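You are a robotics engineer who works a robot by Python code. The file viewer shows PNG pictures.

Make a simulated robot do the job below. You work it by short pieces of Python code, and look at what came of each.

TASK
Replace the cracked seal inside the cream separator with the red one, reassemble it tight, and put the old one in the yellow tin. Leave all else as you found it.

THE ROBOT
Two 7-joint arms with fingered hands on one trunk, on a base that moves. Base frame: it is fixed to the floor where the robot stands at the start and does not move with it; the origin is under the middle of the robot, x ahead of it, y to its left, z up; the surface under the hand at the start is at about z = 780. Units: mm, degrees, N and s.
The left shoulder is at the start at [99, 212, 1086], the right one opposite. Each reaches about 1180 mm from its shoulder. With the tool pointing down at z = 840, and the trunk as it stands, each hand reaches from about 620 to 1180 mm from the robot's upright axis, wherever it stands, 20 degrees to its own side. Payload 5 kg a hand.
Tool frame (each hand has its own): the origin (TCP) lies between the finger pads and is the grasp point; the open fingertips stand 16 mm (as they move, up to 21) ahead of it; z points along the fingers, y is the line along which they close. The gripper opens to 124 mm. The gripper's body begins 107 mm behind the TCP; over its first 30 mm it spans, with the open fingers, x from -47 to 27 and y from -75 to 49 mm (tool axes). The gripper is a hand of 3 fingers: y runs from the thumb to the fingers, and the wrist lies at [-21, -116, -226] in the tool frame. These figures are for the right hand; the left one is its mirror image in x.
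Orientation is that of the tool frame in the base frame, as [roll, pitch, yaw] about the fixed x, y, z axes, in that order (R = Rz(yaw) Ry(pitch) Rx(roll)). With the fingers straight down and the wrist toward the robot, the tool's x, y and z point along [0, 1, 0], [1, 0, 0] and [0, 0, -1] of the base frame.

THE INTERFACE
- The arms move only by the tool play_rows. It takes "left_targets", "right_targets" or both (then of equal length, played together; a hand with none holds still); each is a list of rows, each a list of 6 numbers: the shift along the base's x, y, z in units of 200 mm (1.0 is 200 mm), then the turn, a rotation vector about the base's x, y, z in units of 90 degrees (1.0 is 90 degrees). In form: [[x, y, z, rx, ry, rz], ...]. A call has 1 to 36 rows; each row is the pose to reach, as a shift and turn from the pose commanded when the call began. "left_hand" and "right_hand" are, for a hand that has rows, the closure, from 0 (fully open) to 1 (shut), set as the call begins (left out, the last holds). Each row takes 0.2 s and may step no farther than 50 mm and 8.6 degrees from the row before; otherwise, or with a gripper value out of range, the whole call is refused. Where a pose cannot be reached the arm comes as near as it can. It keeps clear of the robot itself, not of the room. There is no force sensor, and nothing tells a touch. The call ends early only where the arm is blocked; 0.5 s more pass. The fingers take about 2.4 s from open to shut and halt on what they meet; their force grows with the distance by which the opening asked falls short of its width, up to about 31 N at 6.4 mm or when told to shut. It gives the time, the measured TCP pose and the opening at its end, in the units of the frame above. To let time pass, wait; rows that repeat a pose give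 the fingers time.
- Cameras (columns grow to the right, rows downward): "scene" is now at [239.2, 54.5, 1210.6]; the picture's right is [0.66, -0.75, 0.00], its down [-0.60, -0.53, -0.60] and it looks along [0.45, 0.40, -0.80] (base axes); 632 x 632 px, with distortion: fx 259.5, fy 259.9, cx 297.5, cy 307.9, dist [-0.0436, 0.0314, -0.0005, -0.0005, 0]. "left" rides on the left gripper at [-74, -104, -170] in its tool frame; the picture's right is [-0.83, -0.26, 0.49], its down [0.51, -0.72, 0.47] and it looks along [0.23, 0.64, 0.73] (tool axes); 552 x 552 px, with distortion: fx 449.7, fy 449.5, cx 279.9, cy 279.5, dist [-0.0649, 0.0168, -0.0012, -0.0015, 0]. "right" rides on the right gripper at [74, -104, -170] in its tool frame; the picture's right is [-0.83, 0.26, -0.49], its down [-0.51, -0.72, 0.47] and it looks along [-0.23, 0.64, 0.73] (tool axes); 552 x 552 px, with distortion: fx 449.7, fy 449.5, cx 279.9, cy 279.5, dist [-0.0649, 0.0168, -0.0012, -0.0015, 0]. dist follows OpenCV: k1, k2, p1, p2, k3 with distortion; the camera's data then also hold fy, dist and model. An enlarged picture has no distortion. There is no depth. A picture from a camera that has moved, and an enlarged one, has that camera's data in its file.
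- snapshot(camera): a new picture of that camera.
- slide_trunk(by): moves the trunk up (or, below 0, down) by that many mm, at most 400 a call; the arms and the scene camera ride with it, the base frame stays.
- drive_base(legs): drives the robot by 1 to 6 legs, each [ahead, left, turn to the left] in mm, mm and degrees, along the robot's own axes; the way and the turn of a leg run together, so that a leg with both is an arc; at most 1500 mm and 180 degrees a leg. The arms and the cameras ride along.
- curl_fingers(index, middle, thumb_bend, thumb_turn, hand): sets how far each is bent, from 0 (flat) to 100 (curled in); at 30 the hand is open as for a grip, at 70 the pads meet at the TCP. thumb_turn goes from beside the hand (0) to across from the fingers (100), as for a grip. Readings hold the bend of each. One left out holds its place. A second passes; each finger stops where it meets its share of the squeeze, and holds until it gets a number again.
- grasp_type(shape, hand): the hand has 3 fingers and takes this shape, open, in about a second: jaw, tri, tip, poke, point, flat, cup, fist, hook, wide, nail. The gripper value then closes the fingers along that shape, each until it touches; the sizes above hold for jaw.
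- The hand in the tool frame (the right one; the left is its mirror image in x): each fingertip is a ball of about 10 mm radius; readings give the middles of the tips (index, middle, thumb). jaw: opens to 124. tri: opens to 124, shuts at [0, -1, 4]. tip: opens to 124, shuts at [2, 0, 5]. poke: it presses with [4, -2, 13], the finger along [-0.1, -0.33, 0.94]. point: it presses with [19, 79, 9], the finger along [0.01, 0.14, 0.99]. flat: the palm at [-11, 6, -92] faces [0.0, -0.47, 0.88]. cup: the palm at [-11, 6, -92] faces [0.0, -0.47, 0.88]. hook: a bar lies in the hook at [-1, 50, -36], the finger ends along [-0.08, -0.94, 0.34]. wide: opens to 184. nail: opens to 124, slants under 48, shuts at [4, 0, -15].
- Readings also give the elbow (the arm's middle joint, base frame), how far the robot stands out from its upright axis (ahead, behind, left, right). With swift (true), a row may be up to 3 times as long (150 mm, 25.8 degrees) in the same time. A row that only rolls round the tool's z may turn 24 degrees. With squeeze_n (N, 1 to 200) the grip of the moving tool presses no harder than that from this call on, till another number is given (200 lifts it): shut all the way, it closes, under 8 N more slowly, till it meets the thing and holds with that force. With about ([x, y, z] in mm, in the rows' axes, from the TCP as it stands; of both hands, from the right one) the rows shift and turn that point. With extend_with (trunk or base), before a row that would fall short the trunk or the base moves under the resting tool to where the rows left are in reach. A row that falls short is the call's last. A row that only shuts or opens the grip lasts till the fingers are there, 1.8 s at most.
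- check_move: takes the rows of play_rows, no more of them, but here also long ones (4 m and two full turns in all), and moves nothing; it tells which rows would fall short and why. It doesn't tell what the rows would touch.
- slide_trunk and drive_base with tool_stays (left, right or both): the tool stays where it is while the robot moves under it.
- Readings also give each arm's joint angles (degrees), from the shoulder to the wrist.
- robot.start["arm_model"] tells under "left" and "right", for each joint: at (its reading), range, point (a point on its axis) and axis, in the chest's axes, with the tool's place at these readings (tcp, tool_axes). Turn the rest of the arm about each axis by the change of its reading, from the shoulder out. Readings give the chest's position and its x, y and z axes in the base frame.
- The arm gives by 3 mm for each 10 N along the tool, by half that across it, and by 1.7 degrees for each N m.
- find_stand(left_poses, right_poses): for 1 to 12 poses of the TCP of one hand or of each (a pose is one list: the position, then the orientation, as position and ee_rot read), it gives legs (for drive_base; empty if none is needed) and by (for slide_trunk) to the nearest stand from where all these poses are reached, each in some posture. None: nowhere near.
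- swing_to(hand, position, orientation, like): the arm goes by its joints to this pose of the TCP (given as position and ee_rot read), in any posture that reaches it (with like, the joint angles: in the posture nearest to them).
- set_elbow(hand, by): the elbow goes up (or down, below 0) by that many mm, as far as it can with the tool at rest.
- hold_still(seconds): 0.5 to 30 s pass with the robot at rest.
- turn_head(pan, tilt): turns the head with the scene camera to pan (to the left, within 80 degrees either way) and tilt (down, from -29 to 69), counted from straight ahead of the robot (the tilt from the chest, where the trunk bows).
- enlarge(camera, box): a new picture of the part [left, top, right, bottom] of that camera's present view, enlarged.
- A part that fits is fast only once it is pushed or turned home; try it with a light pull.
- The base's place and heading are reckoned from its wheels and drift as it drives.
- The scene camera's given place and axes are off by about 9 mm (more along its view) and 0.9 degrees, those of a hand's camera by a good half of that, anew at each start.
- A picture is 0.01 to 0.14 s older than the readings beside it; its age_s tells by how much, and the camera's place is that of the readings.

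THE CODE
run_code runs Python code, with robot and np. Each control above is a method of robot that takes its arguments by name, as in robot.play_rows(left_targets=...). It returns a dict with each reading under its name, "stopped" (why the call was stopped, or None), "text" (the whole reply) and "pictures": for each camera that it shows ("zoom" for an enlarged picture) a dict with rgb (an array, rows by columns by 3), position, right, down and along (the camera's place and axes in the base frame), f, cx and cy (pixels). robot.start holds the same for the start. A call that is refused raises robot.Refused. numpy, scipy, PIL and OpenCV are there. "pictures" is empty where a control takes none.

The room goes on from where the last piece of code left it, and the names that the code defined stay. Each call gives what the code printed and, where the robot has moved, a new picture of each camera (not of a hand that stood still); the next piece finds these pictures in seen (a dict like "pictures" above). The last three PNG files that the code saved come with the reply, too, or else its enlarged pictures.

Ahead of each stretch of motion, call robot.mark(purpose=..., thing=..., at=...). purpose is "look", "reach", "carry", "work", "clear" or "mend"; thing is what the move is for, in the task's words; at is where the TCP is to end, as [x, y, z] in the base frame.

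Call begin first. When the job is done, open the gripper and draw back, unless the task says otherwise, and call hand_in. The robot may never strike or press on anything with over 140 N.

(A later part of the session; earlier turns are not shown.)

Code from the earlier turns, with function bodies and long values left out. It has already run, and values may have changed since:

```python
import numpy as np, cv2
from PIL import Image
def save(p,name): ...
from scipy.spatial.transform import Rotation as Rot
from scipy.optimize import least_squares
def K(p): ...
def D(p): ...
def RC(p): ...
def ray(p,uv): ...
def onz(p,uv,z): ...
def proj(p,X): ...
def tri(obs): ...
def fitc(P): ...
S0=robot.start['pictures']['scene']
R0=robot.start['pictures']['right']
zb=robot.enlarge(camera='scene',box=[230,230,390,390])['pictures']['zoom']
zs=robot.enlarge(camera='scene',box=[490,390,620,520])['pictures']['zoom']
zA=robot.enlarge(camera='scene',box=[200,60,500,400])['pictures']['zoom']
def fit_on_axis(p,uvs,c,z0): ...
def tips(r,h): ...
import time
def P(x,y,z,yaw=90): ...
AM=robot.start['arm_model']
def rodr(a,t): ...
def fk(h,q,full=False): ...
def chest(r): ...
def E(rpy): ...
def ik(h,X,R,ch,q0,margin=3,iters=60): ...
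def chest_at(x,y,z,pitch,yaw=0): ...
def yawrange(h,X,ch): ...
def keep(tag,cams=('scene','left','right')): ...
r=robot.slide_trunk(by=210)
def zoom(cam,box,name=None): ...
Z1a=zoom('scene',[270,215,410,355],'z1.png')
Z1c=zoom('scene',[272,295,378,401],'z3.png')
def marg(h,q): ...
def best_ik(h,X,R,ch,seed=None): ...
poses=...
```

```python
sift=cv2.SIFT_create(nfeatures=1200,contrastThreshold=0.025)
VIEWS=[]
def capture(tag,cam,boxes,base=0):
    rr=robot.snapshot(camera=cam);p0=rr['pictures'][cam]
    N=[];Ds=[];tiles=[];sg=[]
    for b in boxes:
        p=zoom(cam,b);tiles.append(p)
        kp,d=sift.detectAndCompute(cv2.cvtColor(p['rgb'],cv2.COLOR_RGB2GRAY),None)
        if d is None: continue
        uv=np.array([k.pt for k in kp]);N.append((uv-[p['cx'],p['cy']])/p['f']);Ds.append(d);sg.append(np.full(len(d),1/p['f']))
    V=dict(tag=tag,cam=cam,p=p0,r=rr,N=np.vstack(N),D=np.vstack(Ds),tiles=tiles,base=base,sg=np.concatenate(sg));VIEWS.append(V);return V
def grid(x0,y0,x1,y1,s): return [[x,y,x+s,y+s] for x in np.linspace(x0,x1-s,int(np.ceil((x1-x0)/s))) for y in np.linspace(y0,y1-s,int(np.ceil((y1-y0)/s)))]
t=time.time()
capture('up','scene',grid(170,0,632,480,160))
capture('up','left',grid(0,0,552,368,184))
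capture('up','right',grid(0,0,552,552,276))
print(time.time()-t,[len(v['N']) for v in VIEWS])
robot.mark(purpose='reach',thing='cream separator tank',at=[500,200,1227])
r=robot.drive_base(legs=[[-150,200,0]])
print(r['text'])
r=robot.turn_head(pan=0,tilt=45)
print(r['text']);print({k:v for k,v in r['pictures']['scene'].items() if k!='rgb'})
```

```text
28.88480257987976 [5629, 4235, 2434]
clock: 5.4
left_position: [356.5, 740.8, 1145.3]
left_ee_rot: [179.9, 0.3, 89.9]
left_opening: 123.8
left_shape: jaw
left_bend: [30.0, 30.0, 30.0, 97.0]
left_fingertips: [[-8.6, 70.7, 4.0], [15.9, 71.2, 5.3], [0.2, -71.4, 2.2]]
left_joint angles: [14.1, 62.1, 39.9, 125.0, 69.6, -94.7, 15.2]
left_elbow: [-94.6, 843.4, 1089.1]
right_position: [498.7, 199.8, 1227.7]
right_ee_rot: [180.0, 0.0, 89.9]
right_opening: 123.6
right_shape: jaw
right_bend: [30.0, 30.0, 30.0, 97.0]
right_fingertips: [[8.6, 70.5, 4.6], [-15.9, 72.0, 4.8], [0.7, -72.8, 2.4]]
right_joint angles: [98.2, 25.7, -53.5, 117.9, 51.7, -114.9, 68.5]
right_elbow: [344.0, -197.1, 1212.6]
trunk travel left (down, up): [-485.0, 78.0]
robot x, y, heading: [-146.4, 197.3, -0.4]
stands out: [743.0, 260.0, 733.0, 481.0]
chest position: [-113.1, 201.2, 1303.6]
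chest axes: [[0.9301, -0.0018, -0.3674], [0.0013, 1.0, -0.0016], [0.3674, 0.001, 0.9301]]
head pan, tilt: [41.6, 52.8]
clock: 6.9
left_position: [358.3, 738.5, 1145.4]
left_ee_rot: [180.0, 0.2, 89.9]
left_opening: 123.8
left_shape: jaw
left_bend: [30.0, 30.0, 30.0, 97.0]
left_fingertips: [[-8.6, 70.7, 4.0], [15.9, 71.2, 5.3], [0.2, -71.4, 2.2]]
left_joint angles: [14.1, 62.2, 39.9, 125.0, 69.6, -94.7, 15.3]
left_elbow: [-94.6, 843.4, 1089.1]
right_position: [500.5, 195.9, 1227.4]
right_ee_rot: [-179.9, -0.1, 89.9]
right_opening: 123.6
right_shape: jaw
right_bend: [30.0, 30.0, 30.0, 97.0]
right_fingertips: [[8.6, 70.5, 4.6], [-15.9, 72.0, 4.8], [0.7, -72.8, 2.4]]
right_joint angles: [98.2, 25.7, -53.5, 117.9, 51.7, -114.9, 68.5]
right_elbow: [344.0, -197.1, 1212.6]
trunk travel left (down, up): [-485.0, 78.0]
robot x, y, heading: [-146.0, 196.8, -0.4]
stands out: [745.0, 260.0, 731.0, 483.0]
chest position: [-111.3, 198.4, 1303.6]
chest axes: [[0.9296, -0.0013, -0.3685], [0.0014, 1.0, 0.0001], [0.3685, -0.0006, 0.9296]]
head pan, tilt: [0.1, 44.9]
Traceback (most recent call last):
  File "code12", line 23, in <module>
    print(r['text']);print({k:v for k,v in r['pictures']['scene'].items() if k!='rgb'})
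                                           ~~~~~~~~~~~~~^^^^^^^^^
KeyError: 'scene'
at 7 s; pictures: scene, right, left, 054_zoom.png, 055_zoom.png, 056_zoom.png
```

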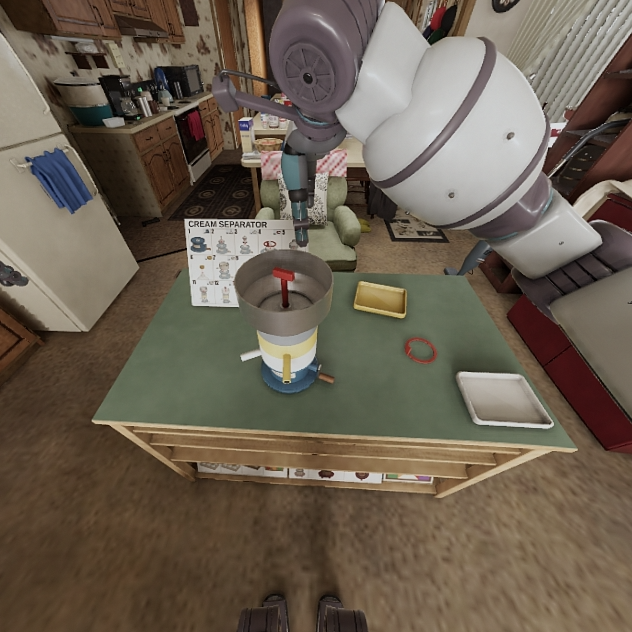

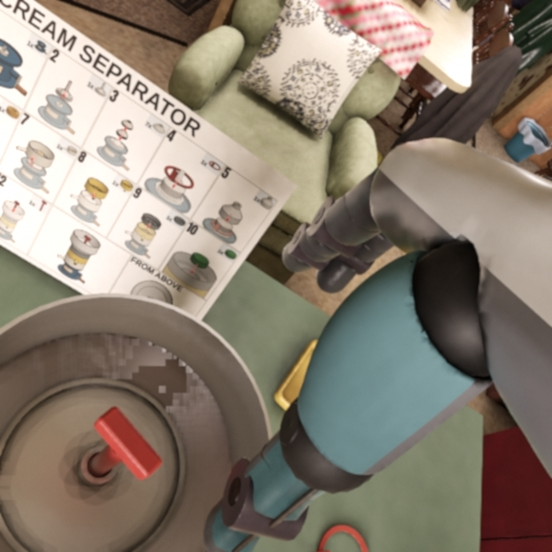

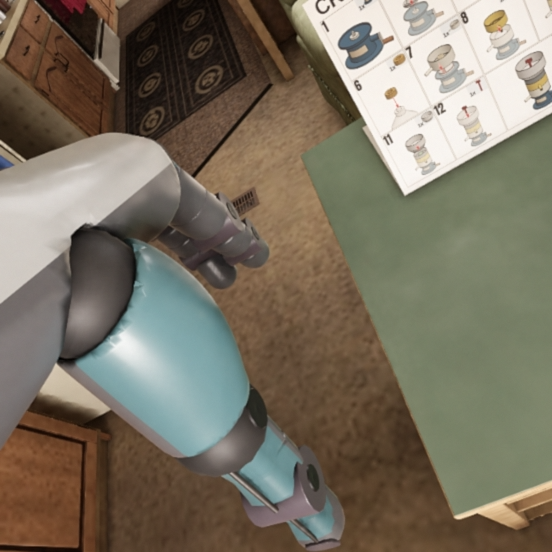

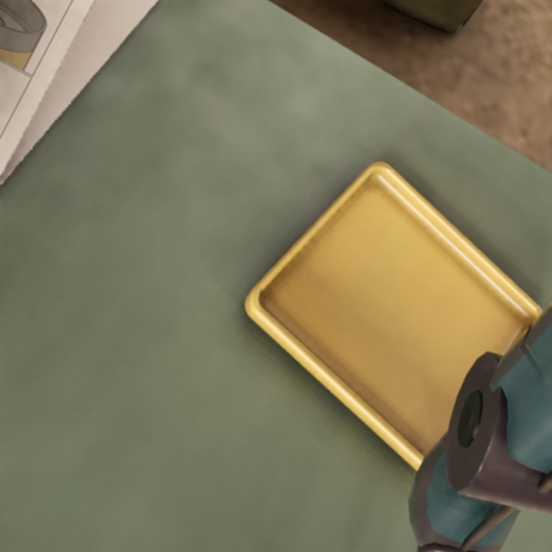

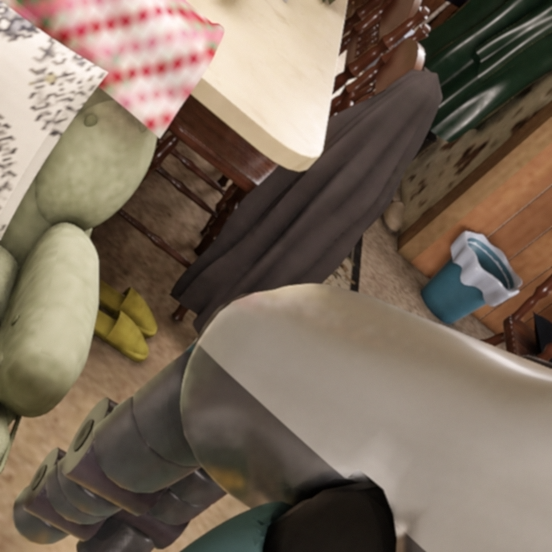

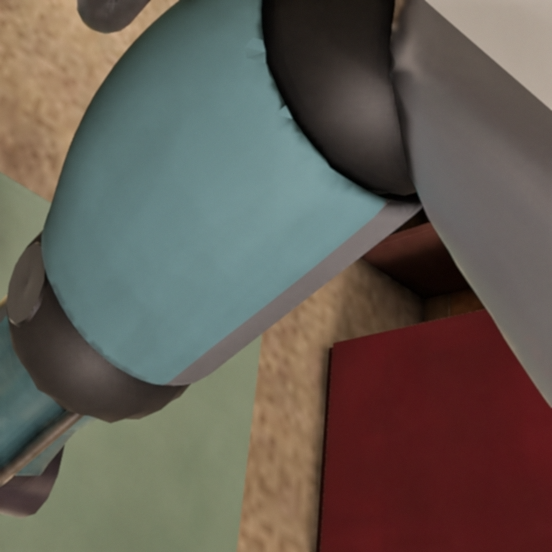

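```python
capture('st1','scene',grid(0,0,400,240,160)+grid(170,200,410,400,110),base=1)
capture('st1','left',grid(0,0,552,276,184),base=1)
capture('st1','right',grid(0,0,552,368,184),base=1)
bf=cv2.BFMatcher()
MATCH={}
def match(i,j):
    A,B=VIEWS[i],VIEWS[j]
    m=bf.knnMatch(A['D'],B['D'],k=2)
    m=[a for a,b in m if a.distance<0.8*b.distance]
    if len(m)<8: return np.zeros((0,2),int)
    ia=np.array([a.queryIdx for a in m]);ib=np.array([a.trainIdx for a in m])
    da=np.c_[A['N'][ia],np.ones(len(ia))]@RC(A['p']).T;db=np.c_[B['N'][ib],np.ones(len(ib))]@RC(B['p']).T
    da/=np.linalg.norm(da,axis=1)[:,None];db/=np.linalg.norm(db,axis=1)[:,None]
    X,err,ta,tb=mid(np.array(A['p']['position']),da,np.array(B['p']['position']),db)
    ok=(err/(ta+tb)<0.025)&(ta>260)&(tb>260)&(ta<4000)&(X[:,2]>-150)
    if A['cam']==B['cam'] and A['cam']!='scene': ok&=np.linalg.norm(A['N'][ia]-B['N'][ib],axis=1)>0.01
    return np.c_[ia,ib][ok]
def mid(oa,da,ob,db):
    w=oa-ob;b=(da*db).sum(1);d=(da*w).sum(1);e=(db*w).sum(1);den=np.maximum(1-b*b,1e-9)
    ta=(b*e-d)/den;tb=(e-b*d)/den
    Pa=oa+da*ta[:,None];Pb=ob+db*tb[:,None]
    return (Pa+Pb)/2,np.linalg.norm(Pa-Pb,axis=1),ta,tb
def update_matches():
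    for i in range(len(VIEWS)):
        for j in range(i+1,len(VIEWS)):
            if (i,j) not in MATCH: MATCH[(i,j)]=match(i,j)
update_matches()
print({k:len(v) for k,v in MATCH.items()})
Z2a=zoom('scene',[225,238,345,358],'z1.png');Z2b=zoom('scene',[232,300,342,410],'z2.png');Z2c=zoom('right',[0,280,276,552],'z3.png')
```

```text
{(0, 1): 483, (0, 2): 246, (0, 3): 542, (0, 4): 104, (0, 5): 437, (1, 2): 104, (1, 3): 351, (1, 4): 717, (1, 5): 640, (2, 3): 153, (2, 4): 7, (2, 5): 726, (3, 4): 304, (3, 5): 929, (4, 5): 244}
at 7 s; pictures: z1.png, z2.png, z3.png
```

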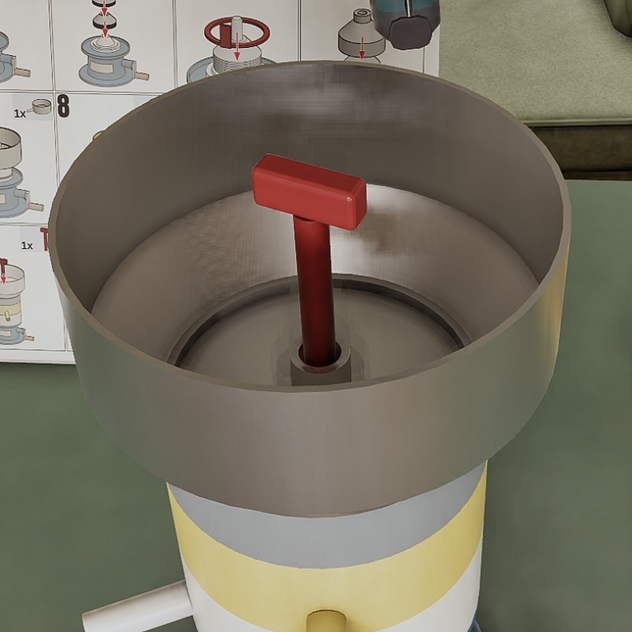

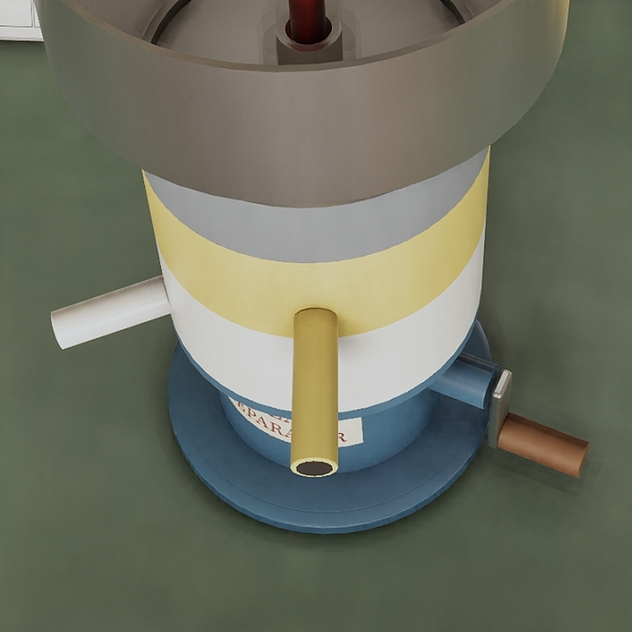

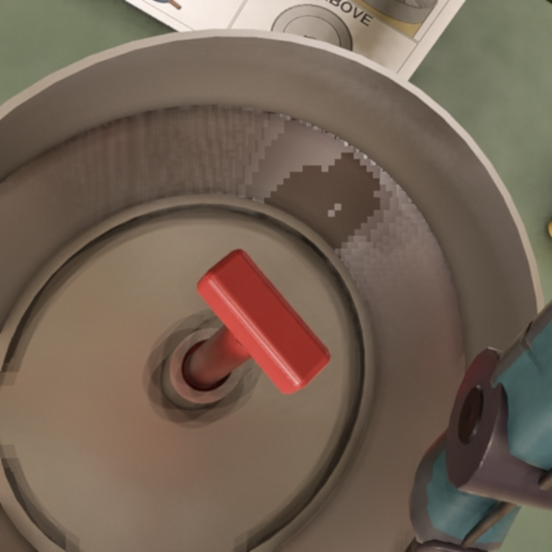

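```python
CAMS=['scene','left','right']
CAL={c:np.zeros(6) for c in CAMS}  # camera-frame shift (mm), rotvec (deg)
BASE0=np.zeros(3); PV={}
def corr_pose(p,cal,pv=None,b=None):
    R=RC(p);U,_,Vt=np.linalg.svd(R);R=U@Vt;o=np.array(p['position'],float)
    o=o+R@cal[:3];R=R@Rot.from_rotvec(np.radians(cal[3:])).as_matrix()
    if pv is not None: o=o+pv[:3];R=Rot.from_rotvec(np.radians(pv[3:])).as_matrix()@R
    if b is not None:
        Rb=E([0,0,b[2]]);o=Rb@o+[b[0],b[1],0];R=Rb@R
    return o,R
EXTRA=[] # (cam,picture,uv,X,sigma_mm)
def run_ba(maxn=150,verbose=True):
    global BASE0
    rng=np.random.default_rng(0);pairs=[]
    for (i,j),m in MATCH.items():
        if len(m)<15: continue
        m=m[rng.permutation(len(m))[:maxn]]
        a=np.c_[VIEWS[i]['N'][m[:,0]],np.ones(len(m))];b=np.c_[VIEWS[j]['N'][m[:,1]],np.ones(len(m))]
        pairs.append((i,j,a/np.linalg.norm(a,axis=1)[:,None],b/np.linalg.norm(b,axis=1)[:,None]))
    nv=len(VIEWS)
    def unpack(x): return {c:x[6*k:6*k+6] for k,c in enumerate(CAMS)},x[18:21],x[21:].reshape(nv,6)
    def res(x,parts=False):
        cal,b,pv=unpack(x)
        Ps=[corr_pose(V['p'],cal[V['cam']],pv[k],b if V['base']==0 else None) for k,V in enumerate(VIEWS)]
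        out=[]
        for i,j,a,bb in pairs:
            da=a@Ps[i][1].T;db=bb@Ps[j][1].T;t=Ps[j][0]-Ps[i][0];t/=np.linalg.norm(t)
            na=np.cross(t,da);nb=np.cross(t,db)
            e=(na*db).sum(1)/np.sqrt((na**2).sum(1)+(nb**2).sum(1))/0.0006
            out.append(e if parts else np.sign(e)*np.sqrt(np.log1p(e*e)))
        if parts: return out
        for cam,p,uv,X,s in EXTRA:
            o,R=corr_pose(p,cal[cam]);d=R@(RC(p).T@ray(p,uv));out.append(np.cross(d,X-o)/s)
        out.append(cal['scene']/[5,5,7,.55,.55,.55]);out.append(cal['left']/[3,3,4,.3,.3,.3]);out.append(cal['right']/[3,3,4,.3,.3,.3])
        out.append(b/[6,6,.6]);out.append((pv/[.5,.5,.5,.07,.07,.07]).ravel())
        return np.concatenate(out)
    x0=np.r_[np.concatenate([CAL[c] for c in CAMS]),BASE0,np.concatenate([PV.get(k,np.zeros(6)) for k in range(nv)])]
    s=least_squares(res,x0,x_scale='jac',max_nfev=80)
    cal,b,pv=unpack(s.x);CAL.update({c:cal[c].copy() for c in CAMS});BASE0=b.copy()
    for k in range(nv):PV[k]=pv[k].copy()
    sd=np.sqrt(np.diag(np.linalg.inv(s.jac.T@s.jac)))
    if verbose:
        with np.printoptions(precision=2):
            for k,c in enumerate(CAMS):print(c,CAL[c],'+-',sd[6*k:6*k+6])
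            print('base',b);print(pv)
            print('med',[(i,j,round(float(np.median(np.abs(e))),2)) for (i,j,_,_),e in zip(pairs,res(s.x,True))])
def fix(p,cam,view=None):
    o,R=corr_pose(p,CAL[cam],PV.get(view) if view is not None else None,BASE0 if (view is not None and VIEWS[view]['base']==0) else None)
    q=dict(p);q.update(position=o,right=R[:,0],down=R[:,1],along=R[:,2]);return q
run_ba()
```

```text
scene [ 1.36 -0.31  7.06 -0.42 -0.86  0.25] +- [1.3  1.73 2.07 0.12 0.13 0.14]
left [ 2.01  1.57 -2.49 -0.43 -0.05 -0.05] +- [2.25 1.82 2.7  0.13 0.13 0.14]
right [ 1.59 -3.    0.54 -0.68  0.33  0.2 ] +- [1.61 1.88 2.54 0.12 0.12 0.15]
base [ 0.1   0.68 -0.01]
[[ 0.04  0.06 -0.05 -0.04 -0.02  0.04]
 [ 0.14  0.46  0.32  0.09  0.03  0.03]
 [-0.18 -0.51 -0.1  -0.02  0.05 -0.02]
 [-0.05 -0.03  0.02  0.06  0.   -0.03]
 [-0.21 -0.49 -0.34 -0.08 -0.01 -0.01]
 [ 0.26  0.51  0.16  0.01 -0.03 -0.01]]
med [(0, 1, 0.13), (0, 2, 0.23), (0, 3, 0.25), (0, 4, 0.17), (0, 5, 0.23), (1, 2, 0.2), (1, 3, 0.2), (1, 4, 0.1), (1, 5, 0.22), (2, 3, 0.14), (2, 5, 0.12), (3, 4, 0.14), (3, 5, 0.15), (4, 5, 0.16)]
at 7 s; pictures: none, as the robot has not moved
```

```python
from scipy.ndimage import map_coordinates, gaussian_filter
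def circ(c,z,r,a0=0,a1=360,n=90):
    a=np.radians(np.linspace(a0,a1,n));return np.c_[c[0]+r*np.cos(a),c[1]+r*np.sin(a),np.full(n,z)]
def overlay(p,curves,name,pts=None):
    im=np.ascontiguousarray(p['rgb']).copy()
    for k,C in enumerate(curves):
        col=[(0,255,255),(255,0,255),(0,255,0),(255,128,0),(255,255,0),(80,80,255)][k%6]
        for u in proj(p,C):
            if np.abs(u).max()<3000: cv2.circle(im,(int(round(u[0]*8)),int(round(u[1]*8))),6,col,-1,cv2.LINE_AA,3)
    if pts is not None:
        for u in pts: cv2.drawMarker(im,(int(round(u[0])),int(round(u[1]))),(255,255,255),cv2.MARKER_CROSS,7,1)
    Image.fromarray(im).save(name)
def fit_circle(obs,x0,free=(0,1,2,3)):
    # obs: list of (pic, [uv...]); x=[cx,cy,z,r]
    x0=np.array(x0,float);free=list(free)
    rays=[(np.array(p['position']),np.array([ray(p,u) for u in uv])) for p,uv in obs]
    def res(v):
        x=x0.copy();x[free]=v;out=[]
        for o,d in rays:
            Pp=o+d*((x[2]-o[2])/d[:,2])[:,None];out.append(np.linalg.norm(Pp[:,:2]-x[:2],axis=1)-x[3])
        return np.concatenate(out)
    s=least_squares(res,x0[free],loss='soft_l1',f_scale=0.5);x=x0.copy();x[free]=s.x
    return x,float(np.median(np.abs(s.fun)))
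def snap(p,x,a0=0,a1=360,n=60,w=5,thr=4):
    C=circ(x[:2],x[2],x[3],a0,a1,n);C2=circ(x[:2],x[2],x[3]+0.5,a0,a1,n);Ct=circ(x[:2],x[2],x[3],a0+.5,a1+.5,n)
    u=proj(p,C);t=proj(p,Ct)-u;t/=np.linalg.norm(t,axis=1)[:,None];nn=np.c_[t[:,1],-t[:,0]]
    im=gaussian_filter(p['rgb'].astype(float),(0.8,0.8,0));H,W=im.shape[:2];out=[]
    s=np.arange(-w,w+.01,.25)
    for a,b,tt in zip(u,nn,t):
        if not(w+3<a[0]<W-w-3 and w+3<a[1]<H-w-3): continue
        pr=np.zeros((len(s),3))
        for k in(-2,-1,0,1,2):
            q=a+tt*k+s[:,None]*b
            pr+=np.stack([map_coordinates(im[:,:,c],[q[:,1],q[:,0]],order=1) for c in range(3)],1)/5
        g=np.linalg.norm(np.gradient(pr,.25,axis=0),axis=1);i=g.argmax()
        if g[i]>thr and 0<i<len(s)-1: out.append(a+s[i]*b)
    return out
A1=fix(Z1a,'scene',0);A2=fix(Z2a,'scene',3);A3=fix(Z2c,'right',5);B1=fix(Z1c,'scene',0);B2=fix(Z2b,'scene',3)
rim,e=fit_circle([(A1,[(51,215),(80,135),(170,73),(275,55),(420,85),(530,165),(568,255),(535,335),(440,400),(315,415),(150,365),(70,283)]),
 (A2,[(49,228),(85,150),(200,80),(330,60),(480,96),(560,172),(571,222),(530,305),(430,370),(280,392),(130,352),(66,292)]),
 (A3,[(0,105),(110,50),(230,29),(350,46),(460,120),(520,213),(543,300)])],[476,229,1120,100])
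print('rim',rim,e)
gy,e=fit_circle([(B1,[(153,130),(190,190),(270,238),(360,250),(450,235),(520,192)]),(B2,[(146,176),(180,222),(240,253),(305,262),(390,248),(460,205),(488,155)])],[476,229,985,75]);print('gy',gy,e)
yw,e=fit_circle([(B1,[(160,205),(270,310),(350,322),(430,305),(495,262)]),(B2,[(166,270),(220,316),(280,334),(360,332),(430,302),(475,255)])],[476,229,930,75]);print('yw',yw,e)
wb,e=fit_circle([(B1,[(215,348),(270,380),(340,392),(420,376),(475,338)]),(B2,[(185,350),(230,392),(280,410),(360,408),(420,383),(468,335)])],[476,229,875,75]);print('wb',wb,e)
for name,x in dict(rim=rim,gy=gy,yw=yw,wb=wb).items():
    ob=[(A1,snap(A1,x,w=3)),(A2,snap(A2,x,w=3)),(A3,snap(A3,x,-80,80,w=3))] if name=='rim' else [(B1,snap(B1,x,140,290)),(B2,snap(B2,x,110,250))]
    y,e=fit_circle(ob,x);print(name,y,e);globals()[name]=y
cs=[circ(x[:2],x[2],x[3]) for x in(rim,gy,yw,wb)]
overlay(A2,cs,'z1.png');overlay(B2,cs,'z2.png');overlay(A3,cs,'z3.png')
```

```text
rim [ 471.4  232.7 1115.7  100. ] 0.5176465726328985
gy [465.2 231.6 989.2  73.9] 0.3700201929654554
yw [467.5 232.6 936.9  74.7] 0.4913898397319372
wb [473.8 233.4 869.5  75.6] 0.27107851520949566
rim [ 471.   232.7 1116.1  100.3] 0.10292603054412552
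gy [469.4 232.7 985.   74.6] 0.15574024609962578
yw [470.2 232.8 932.2  74.5] 0.1344934687305397
wb [471.5 233.  871.3  74.1] 0.06123060580107165
at 7 s; pictures: z1.png, z2.png, z3.png
```

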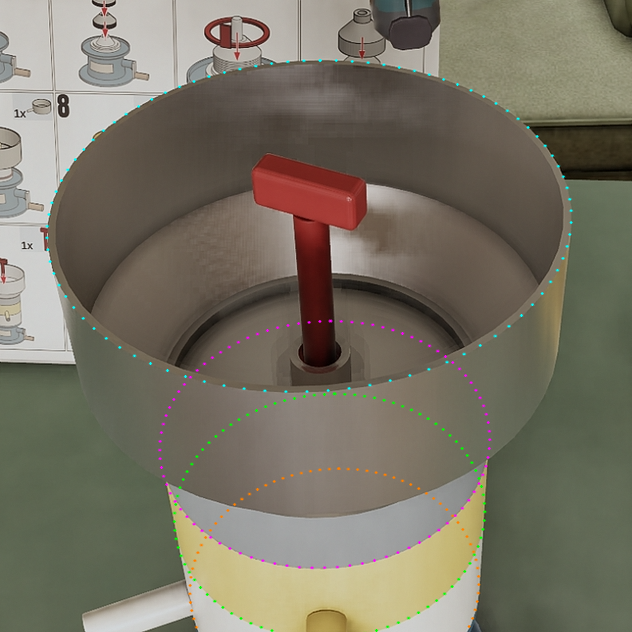

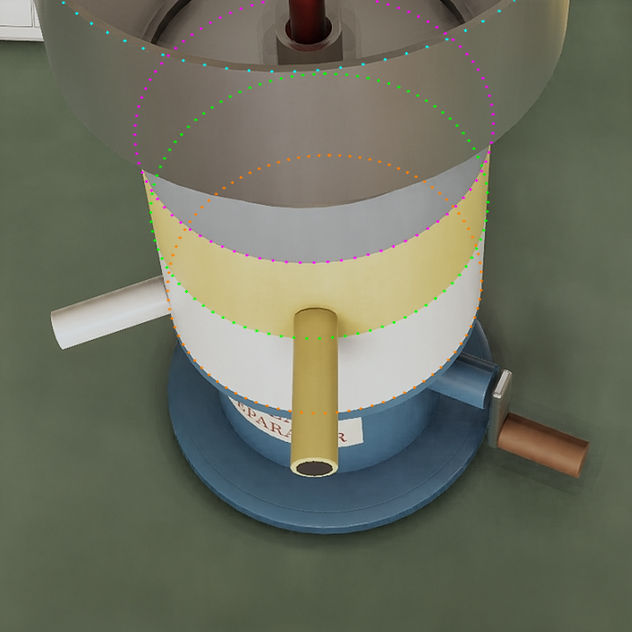

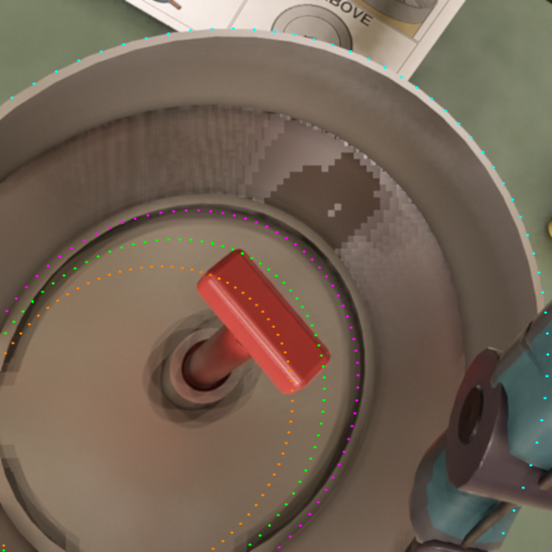

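```python
AX=np.array([471.,232.8])
S0f=fix(S0,'scene');zbf=fix(zb,'scene');zAf=fix(zA,'scene');zsf=fix(zs,'scene')
print('graytop',fit_on_axis(zbf,[(160,47),(230,82),(330,99),(430,90),(500,67)],AX,1000))
print('gy',fit_on_axis(zbf,[(124,68),(160,122),(230,167),(330,186),(430,174),(500,140),(546,96)],AX,960))
print('cylbot',fit_circle([(A2,[(90,405),(150,470),(240,508),(320,517),(420,497),(500,450),(545,390)])],[*AX,1070,100],free=(2,)))
print('ytip',tri([(B1,(111,388)),(B2,(314,467)),(zbf,(69,353))]))
print('wtip',tri([(B1,(62,119)),(B2,(57,330)),(zbf,(70,142))]))
print('crank',tri([(B1,(468,580)),(B2,(584,459)),(zbf,(464,580))]))
print('tap L',tri([(A1,(284,152)),(A2,(260,160)),(A3,(222,268))]))
print('tap R',tri([(A1,(340,220)),(A2,(360,189)),(A3,(311,374))]))
print('socket',tri([(A1,(286,344)),(A2,(320,354)),(A3,(204,366))]))
Sv=fix(VIEWS[3]['p'],'scene',3);Su=fix(VIEWS[0]['p'],'scene',0);Lv=fix(VIEWS[4]['p'],'left',4);Lu=fix(VIEWS[1]['p'],'left',1);Ru=fix(VIEWS[2]['p'],'right',2);Rv=fix(VIEWS[5]['p'],'right',5)
print('corner',tri([(Sv,(92.5,420.5)),(Su,(177,293)),(Lv,(454,516)),(S0f,(118,250))]))
print('sheetcorner',tri([(Sv,(191,305)),(Lu,(327,333)),(Lv,(404,194))]))
print('sheetfoot',tri([(Su,(416.5,279)),(Ru,(81,266)),(S0f,(435,233)),(fix(R0,'right'),(109,178))]))
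print('flange',fit_circle([(B1,snap(B1,[*AX,786,84],170,300,w=6)),(B2,snap(B2,[*AX,786,84],110,250,w=6))],[*AX,786,84]))
Z3=zoom('scene',[390,320,450,380],'z1.png');Z4=zoom('scene',[340,265,420,345],'z2.png')
Z5=fix(zoom('left',[390,420,522,552],'z3.png'),'left',4)
```

```text
graytop (array([1016.5,   75.2]), array([-0.1,  0.3,  0. , -0.3,  0.1]))
gy (array([981.7,  74.4]), array([-0.2, -0.6,  0.4,  0.2, -0. , -0.5,  0.8]))
cylbot (array([ 471. ,  232.8, 1049.3,  100. ]), 0.572812680635252)
ytip (array([336.1, 230. , 935.3]), [array([-0.3,  1.1]), array([-0.1,  0.3]), array([ 0.7, -1.3])])
wtip (array([432.9, 352.1, 881.5]), [array([-0.7,  0.9]), array([-0. ,  1.5]), array([ 1.5, -2.1])])
crank (array([416.2, 108.9, 796.4]), [array([0.6, 0.7]), array([0.1, 0.5]), array([-0.4, -1.2])])
tap L (array([ 477.4,  250.9, 1131.9]), [array([-1.5, -0.3]), array([0.3, 0.6]), array([ 2.2, -0.8])])
tap R (array([ 461.9,  213.3, 1129.8]), [array([-2.3,  0.9]), array([-1.7,  0.2]), array([ 5. , -1.1])])
socket (array([ 470.7,  233. , 1035.3]), [array([-1.2,  1.8]), array([-1.4, -1.3]), array([ 2.1, -0.5])])
corner (array([313.6, 744.2, 772.4]), [array([-0.4, -0.3]), array([-0.8, -0.4]), array([ 1.2, -0.3]), array([1.2, 0.8])])
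sheetcorner (array([724.5, 599.3, 787.6]), [array([ 0.4, -0.2]), array([-1.3,  0.8]), array([0.7, 0.1])])
sheetfoot (array([906. , 169.2, 771.3]), [array([ 0.1, -0.7]), array([0.2, 0.8]), array([-0.6,  0.4]), array([0.6, 0.4])])
flange (array([469.9, 232.8, 787.7,  84.3]), 0.33587894414088026)
at 7 s; pictures: z1.png, z2.png, z3.png
```

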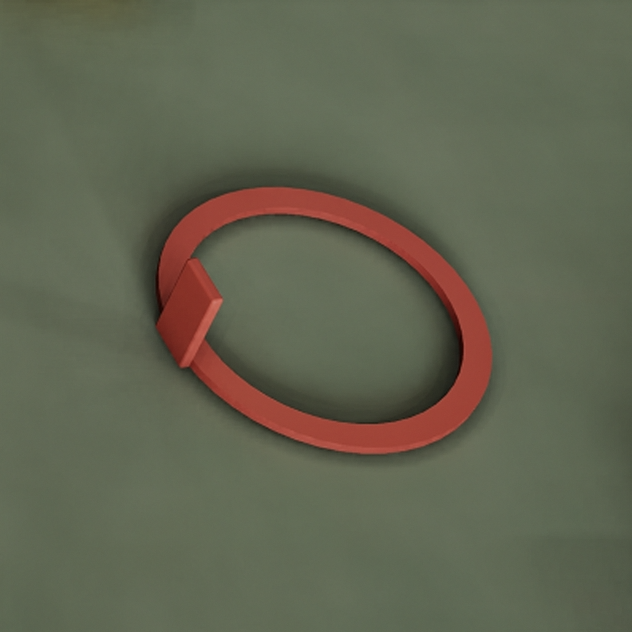

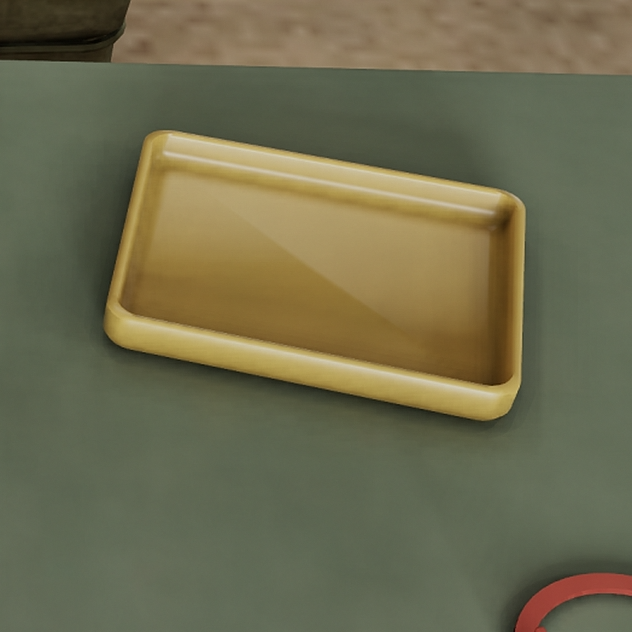

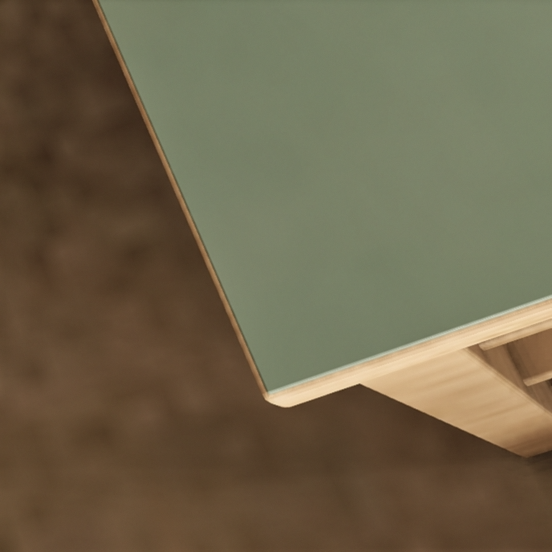

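```python
from scipy.spatial.transform import Slerp
from scipy.ndimage import gaussian_filter1d
def now(): return robot.snapshot(camera='scene')
CMD={}
def sync(rr=None,hands=('left','right')):
    rr=rr or now()
    for h in hands: CMD[h]=(np.array(rr[h+'_position'],float),E(rr[h+'_ee_rot']))
def DN(yaw): return E([180,0,yaw])
def dense(start,wps,v,w,blend):
    # wps: (pos,R[,speed]) ; returns time-stamped dense path (time in rows)
    Pp=[start[0]];Rs=[start[1]];T=[0.]
    for wp in wps:
        X=np.array(wp[0],float);R=wp[1] if wp[1] is not None else Rs[-1];vv=wp[2] if len(wp)>2 else v
        d=np.linalg.norm(X-Pp[-1]);a=np.degrees(Rot.from_matrix(R@Rs[-1].T).magnitude())
        T.append(T[-1]+max(d/vv,a/w,1e-3));Pp.append(X);Rs.append(R)
    return np.array(T),np.array(Pp),Rot.from_matrix(np.array(Rs))
def plan(paths,v=42,w=7.5,blend=0.6,nmin=1):
    ds={h:dense(CMD[h],wps,v,w,blend) for h,wps in paths.items()}
    Tm=max(d[0][-1] for d in ds.values());pad=1.6*blend
    n=max(int(np.ceil(Tm+2*pad-0.3)),nmin);out={}
    for h,(T,Pp,Rs) in ds.items():
        T=T/T[-1]*(n-2*pad)+pad
        tt=np.arange(-3,n+3.001,0.05);tc=np.clip(tt,T[0],T[-1])
        X=np.stack([np.interp(tc,T,Pp[:,k]) for k in range(3)],1);Q=Slerp(T,Rs)(tc).as_quat()
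        for k in range(1,len(Q)):
            if Q[k]@Q[k-1]<0:Q[k]*=-1
        if blend>0: X=gaussian_filter1d(X,blend/0.05,axis=0,mode='nearest');Q=gaussian_filter1d(Q,blend/0.05,axis=0,mode='nearest')
        idx=[int(round((k+3)/0.05)) for k in range(1,n+1)]
        L=[(X[i],Rot.from_quat(Q[i]).as_matrix()) for i in idx];L[-1]=(Pp[-1],Rs[-1].as_matrix());out[h]=L
    return out
def torows(L,st):
    return [list(map(float,np.r_[(X-st[0])/200,np.degrees(Rot.from_matrix(R@st[1].T).as_rotvec())/90])) for X,R in L]
def brief(rr,hands=('left','right')):
    for h in hands:
        X=np.array(rr[h+'_position']);dR=np.degrees(Rot.from_matrix(E(rr[h+'_ee_rot'])@CMD[h][1].T).as_rotvec())
        print(h,X,np.array(rr[h+'_ee_rot']),'err',X-CMD[h][0],dR,'open',rr[h+'_opening'],'q',np.round(rr[h+'_joint angles']).astype(int),'elb',np.round(rr[h+'_elbow']).astype(int))
    if rr.get('stopped'): print('STOPPED',rr['stopped'])
def play(L,grip=None,quiet=False,**kw):
    global r
    n=len(next(iter(L.values())));k=0
    while k<n:
        m=min(36,n-k);a=dict(kw)
        for h in L:
            a[h+'_targets']=torows(L[h][k:k+m],CMD[h])
            if grip and h in grip and k==0:a[h+'_hand']=float(grip[h])
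        r=robot.play_rows(**a)
        for h in L:CMD[h]=L[h][k+m-1]
        if r.get('stopped'):
            print(r['text']);sync(r,tuple(L));raise RuntimeError('stopped: '+str(r['stopped']))
        k+=m
    if not quiet:brief(r,tuple(L))
    return r
def go(paths,grip=None,v=42,w=7.5,blend=0.6,nmin=1,quiet=False,**kw): return play(plan(paths,v,w,blend,nmin),grip,quiet,**kw)
def grip(g,n=1,**kw): return play({h:[CMD[h]]*n for h in g},g,**kw)
def check(paths,**kw):
    L=plan(paths,**kw);n=len(next(iter(L.values())));idx=np.unique(np.linspace(0,n-1,min(n,30)).round().astype(int))
    rr=robot.check_move(**{h+'_targets':torows([L[h][i] for i in idx],CMD[h]) for h in L});print(n,'rows:',rr['text']);return rr
def U(a): return np.array([np.cos(np.radians(a)),np.sin(np.radians(a)),0.])
def XY(c,z): return np.array([c[0],c[1],z],float)
sync()
HOP=np.array([440.,615.])
def hop(c,z): return {'right':(XY(c,z)+98.6*U(240),DN(150)),'left':(XY(c,z)+98.6*U(60),DN(-30))}
a=hop(AX,1150);b=hop(AX,1090);c1=hop(AX,1140);c2=hop(HOP,1140);c3=hop(HOP,850)
check({'right':[(a['right'][0]+[0,0,40],DN(145)),a['right']],'left':[(np.array([470,480,1190]),DN(0)),(a['left'][0]+[0,0,30],DN(-30)),a['left']]})
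rr=robot.check_move(**{h+'_targets':torows([x[h] for x in (a,b,c1,c2,c3)],CMD[h]) for h in CMD});print(rr['text'])
```

```text
Traceback (most recent call last):
  File "code17", line 61, in <module>
    sync()
    ~~~~^^
  File "code17", line 8, in sync
    for h in hands: CMD[h]=(np.array(rr[h+'_position'],float),E(rr[h+'_ee_rot']))
                                     ~~^^^^^^^^^^^^^^^
KeyError: 'left_position'
at 7 s; pictures: none, as the robot has not moved
```

```python
def now(): return r
print(robot.snapshot(camera='scene').keys())
sync()
HOP=np.array([440.,615.])
def hop(c,z): return {'right':(XY(c,z)+98.6*U(240),DN(150)),'left':(XY(c,z)+98.6*U(60),DN(-30))}
a=hop(AX,1150);b=hop(AX,1090);c1=hop(AX,1140);c2=hop(HOP,1140);c3=hop(HOP,850)
PRE={'right':[(a['right'][0]+[0,0,40],DN(145)),a['right']],'left':[(np.array([470,480,1190]),DN(10)),(a['left'][0]+[0,0,30],DN(-30)),a['left']]}
check(PRE)
rr=robot.check_move(**{h+'_targets':torows([x[h] for x in (a,b,c1,c2,c3)],CMD[h]) for h in CMD});print(rr['text'])
```

```text
dict_keys(['stopped', 'text', 'taken', 'pictures'])
19 rows: every row is in reach
left fingertips at the last pose, as now bent (base frame): [[476.0, 261.0, 1146.0], [497.0, 249.0, 1145.0], [555.0, 380.0, 1148.0]]
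right fingertips at the last pose, as now bent (base frame): [[449.0, 215.0, 1146.0], [472.0, 203.0, 1145.0], [386.0, 86.0, 1148.0]]
every row is in reach
left fingertips at the last pose, as now bent (base frame): [[445.0, 643.0, 846.0], [466.0, 631.0, 845.0], [524.0, 763.0, 848.0]]
right fingertips at the last pose, as now bent (base frame): [[418.0, 597.0, 846.0], [441.0, 585.0, 845.0], [355.0, 469.0, 848.0]]
at 7 s; pictures: scene
```

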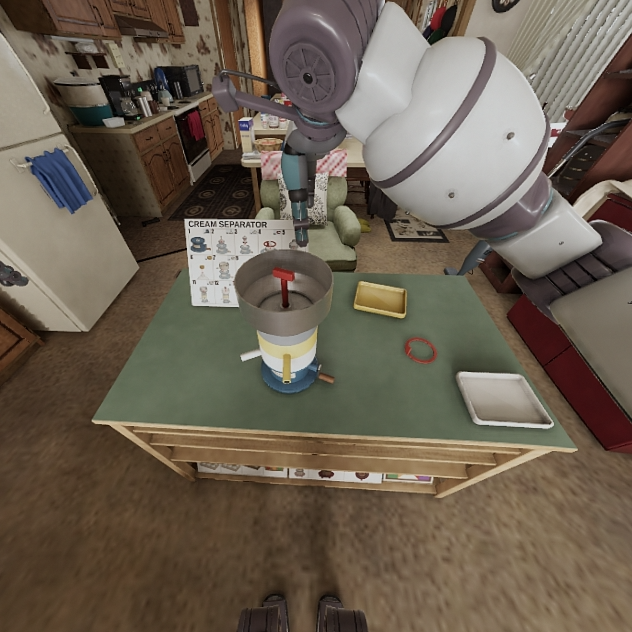

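```python
VIEWS[3]['r']=VIEWS[4]['r']=VIEWS[5]['r']=r
robot.mark(purpose='reach',thing='cream separator tank',at=list(map(float,a['right'][0])))
go(PRE,grip={'left':0.6,'right':0.6})
print(r['text'])
```

```text
right [ 422.6  148.6 1148.3] [179.8   0.1 150.1] err [ 0.9  1.2 -1.7] [ 0.1 -0.2  0.1] open 49.3 q [ 87  44 -49 126  79 -82  13] elb [ 244 -328 1167]
left [ 518.9  318.5 1151.4] [179.8  -0.2 -30.1] err [-1.4  0.3  1.4] [-0.3 -0.1 -0.1] open 49.4 q [  93   37  -52   92  111 -101  -62] elb [ 293  674 1192]
clock: 11.4
left_position: [518.9, 318.5, 1151.4]
left_ee_rot: [179.8, -0.2, -30.1]
left_opening: 49.4
left_shape: jaw
left_bend: [54.0, 54.0, 54.0, 100.0]
left_fingertips: [[-8.4, 33.9, 5.3], [15.1, 34.5, 4.7], [-0.1, -34.8, 4.2]]
left_joint angles: [93.1, 37.0, -52.3, 91.7, 110.8, -101.2, -61.7]
left_elbow: [292.8, 674.3, 1191.7]
right_position: [422.6, 148.6, 1148.3]
right_ee_rot: [179.8, 0.1, 150.1]
right_opening: 49.3
right_shape: jaw
right_bend: [54.0, 54.0, 54.0, 100.0]
right_fingertips: [[7.7, 34.2, 4.3], [-14.9, 34.0, 5.5], [-0.6, -36.4, 4.4]]
right_joint angles: [86.6, 44.4, -49.4, 125.9, 79.3, -82.1, 12.7]
right_elbow: [244.5, -327.8, 1167.4]
left joints allow a turn about the tool's z of: [110.0, -250.0]
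right joints allow a turn about the tool's z of: [180.0, -190.0]
trunk travel left (down, up): [-485.0, 78.0]
robot x, y, heading: [-146.0, 196.9, -0.4]
stands out: [807.0, 260.0, 574.0, 619.0]
chest position: [-111.6, 198.7, 1304.1]
chest axes: [[0.9301, -0.0013, -0.3673], [0.0014, 1.0, 0.0], [0.3673, -0.0005, 0.9301]]
head pan, tilt: [0.1, 44.9]
at 11 s; pictures: scene, right, left
```

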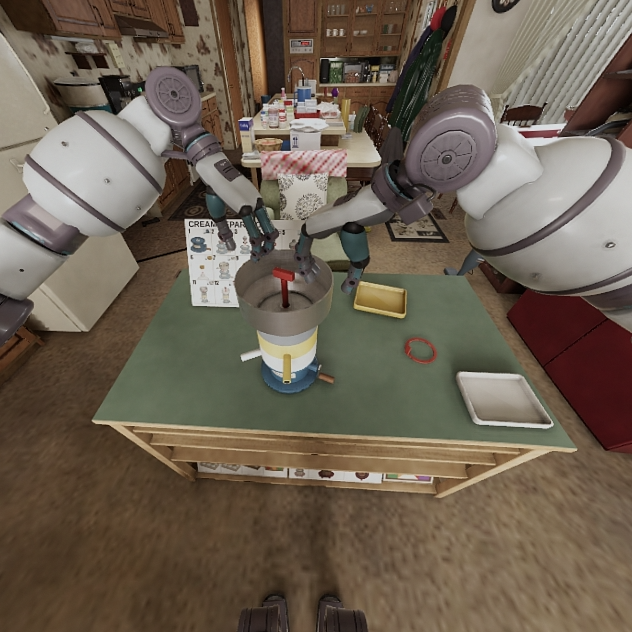

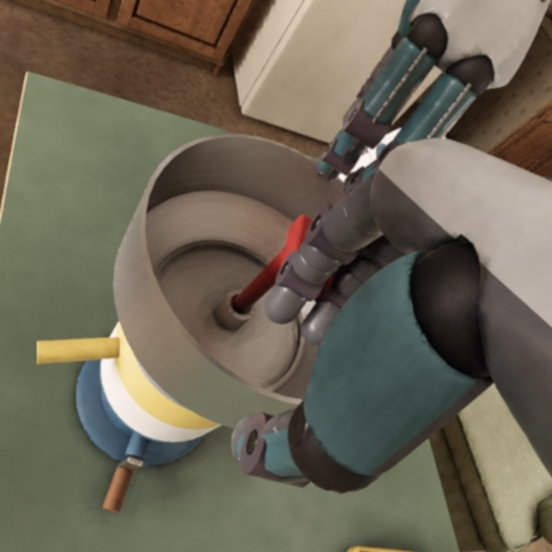

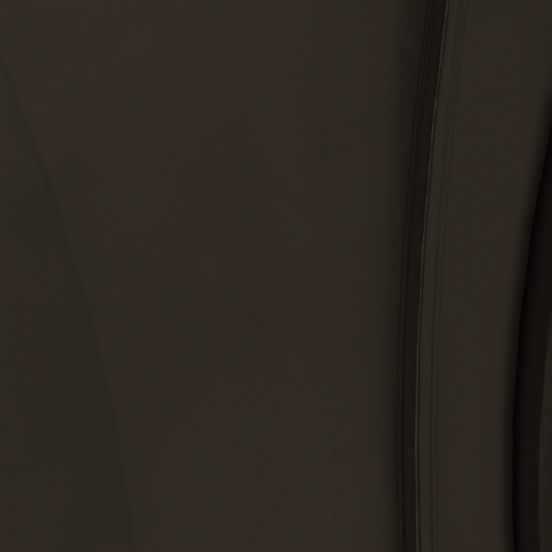

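```python
capture('pre','right',grid(0,0,552,552,276),base=1)['r']=r
capture('pre','scene',grid(0,0,400,240,160)+grid(170,200,410,400,110),base=1)['r']=r
update_matches();print({k:len(v) for k,v in MATCH.items() if k[1]>=6})
run_ba()
def tipov(p,name,rr=None,hands=('left','right'),curves=()):
    rr=rr or r;cs=[]
    for h in hands:
        for T in tips(rr,h):
            d=T-p['position'];d/=np.linalg.norm(d);e1=np.cross(d,[0,0,1]);e1/=np.linalg.norm(e1);e2=np.cross(d,e1)
            t=np.radians(np.arange(0,360,15));cs.append(T+10*(np.cos(t)[:,None]*e1+np.sin(t)[:,None]*e2))
    overlay(p,[np.vstack(cs)]+list(curves),name)
def Z(cam,box): return fix(zoom(cam,box),cam)
def Zat(cam,X,size):
    p=fix(robot.snapshot(camera=cam)['pictures'][cam],cam);u=proj(p,X)[0];W=p['rgb'].shape[0]
    x=np.clip(u[0]-size/2,0,W-size);y=np.clip(u[1]-size/2,0,W-size);return Z(cam,[x,y,x+size,y+size])
Q1=Z('scene',[200,185,310,295]);tipov(Q1,'z1.png',curves=[circ(AX,1116,100.3)])
Q2=Z('scene',[275,205,385,315]);tipov(Q2,'z2.png',curves=[circ(AX,1116,100.3)])
Q3=Z('right',[180,220,440,480]);tipov(Q3,'z3.png',curves=[circ(AX,1116,100.3)])
```

```text
{(0, 6): 51, (0, 7): 562, (1, 6): 14, (1, 7): 283, (2, 6): 8, (2, 7): 210, (3, 6): 38, (3, 7): 1781, (4, 6): 22, (4, 7): 271, (5, 6): 9, (5, 7): 412, (6, 7): 9}
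scene [ 0.76 -0.2   5.94 -0.48 -0.86  0.34] +- [0.94 1.6  1.89 0.08 0.1  0.11]
left [ 3.95  0.88 -4.91 -0.46 -0.01  0.02] +- [1.75 1.57 1.77 0.1  0.09 0.11]
right [ 1.39 -0.96 -1.46 -0.77  0.29  0.22] +- [1.15 1.28 1.75 0.09 0.09 0.11]
base [-1.02  1.78 -0.01]
[[ 0.07  0.11 -0.08 -0.01 -0.03  0.06]
 [ 0.09  0.46  0.21  0.09  0.03  0.02]
 [-0.17 -0.56 -0.12 -0.02  0.04 -0.03]
 [-0.11 -0.14  0.04  0.03  0.01 -0.02]
 [-0.19 -0.56 -0.22 -0.08 -0.01 -0.01]
 [ 0.21  0.67  0.28  0.01 -0.05 -0.02]
 [ 0.1  -0.08 -0.11 -0.04  0.01  0.02]
 [ 0.    0.09  0.    0.02  0.01 -0.02]]
med [(0, 1, 0.14), (0, 2, 0.24), (0, 3, 0.24), (0, 4, 0.21), (0, 5, 0.22), (1, 2, 0.2), (1, 3, 0.19), (1, 4, 0.1), (1, 5, 0.21), (2, 3, 0.14), (2, 5, 0.12), (3, 4, 0.15), (3, 5, 0.16), (4, 5, 0.16), (0, 6, 0.68), (0, 7, 0.09), (1, 7, 0.17), (2, 7, 0.1), (3, 6, 2.21), (3, 7, 0.08), (4, 6, 25.41), (4, 7, 0.2), (5, 7, 0.18)]
at 11 s; pictures: z1.png, z2.png, z3.png
```

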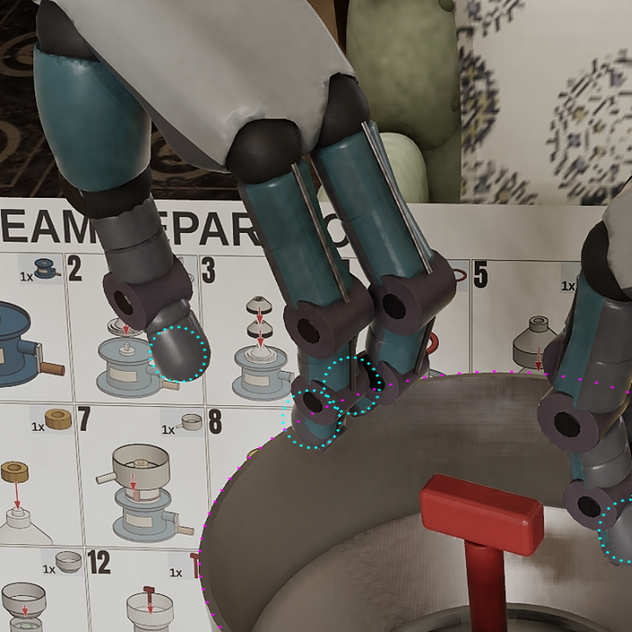

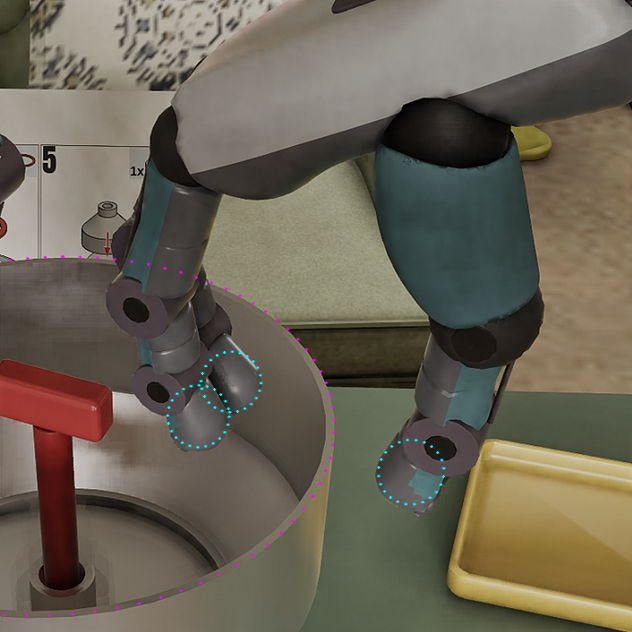

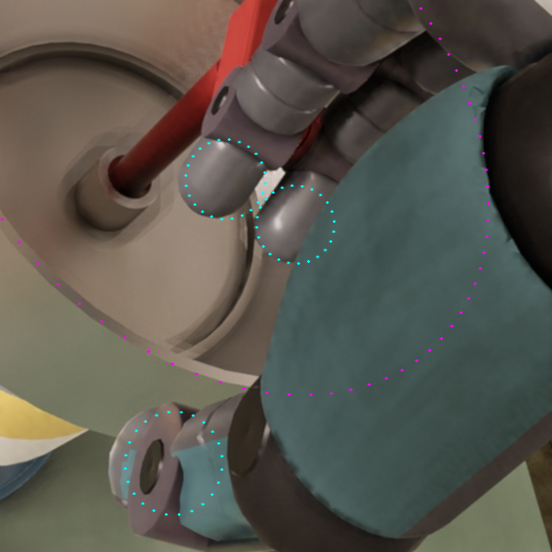

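```python
robot.mark(purpose='reach',thing='cream separator tank',at=list(map(float,b['right'][0])))
go({h:[b[h]] for h in b},v=25)
grip({'left':1,'right':1})
print(r['left_fingertips'],r['right_fingertips'])
Q1=Z('scene',[205,205,365,365]);tipov(Q1,'z1.png',curves=[circ(AX,1116,100.3)])
```

```text
right [ 421.2  149.2 1090.8] [180.    0.1 150.1] err [-0.5  1.8  0.8] [-0.  -0.1  0.1] open 49.3 q [ 81  46 -51 127  74 -78  11] elb [ 225 -336 1138]
left [ 519.6  317.8 1091.1] [179.8  -0.2 -30. ] err [-0.7 -0.4  1.1] [-0.3 -0.1 -0. ] open 49.4 q [ 88  38 -53  92 108 -98 -65] elb [ 279  677 1161]
left [ 520.5  317.  1090.2] [179.7  -0.2 -30.1] err [ 0.2 -1.2  0.2] [-0.4 -0.  -0.1] open 0.0 q [ 88  38 -53  92 108 -99 -65] elb [ 280  678 1161]
right [ 421.3  149.6 1091. ] [179.9   0.  150.1] err [-0.4  2.2  1. ] [ 0.1 -0.   0.1] open 0.0 q [ 81  46 -51 127  74 -78  11] elb [ 225 -336 1138]
[[-8.3, 7.3, 5.6], [15.0, 10.1, 5.3], [0.2, -9.3, 3.1]] [[6.6, 5.4, 5.3], [-14.8, 8.8, 4.6], [-0.2, -10.5, 2.3]]
at 15 s; pictures: scene, right, left, z1.png
```

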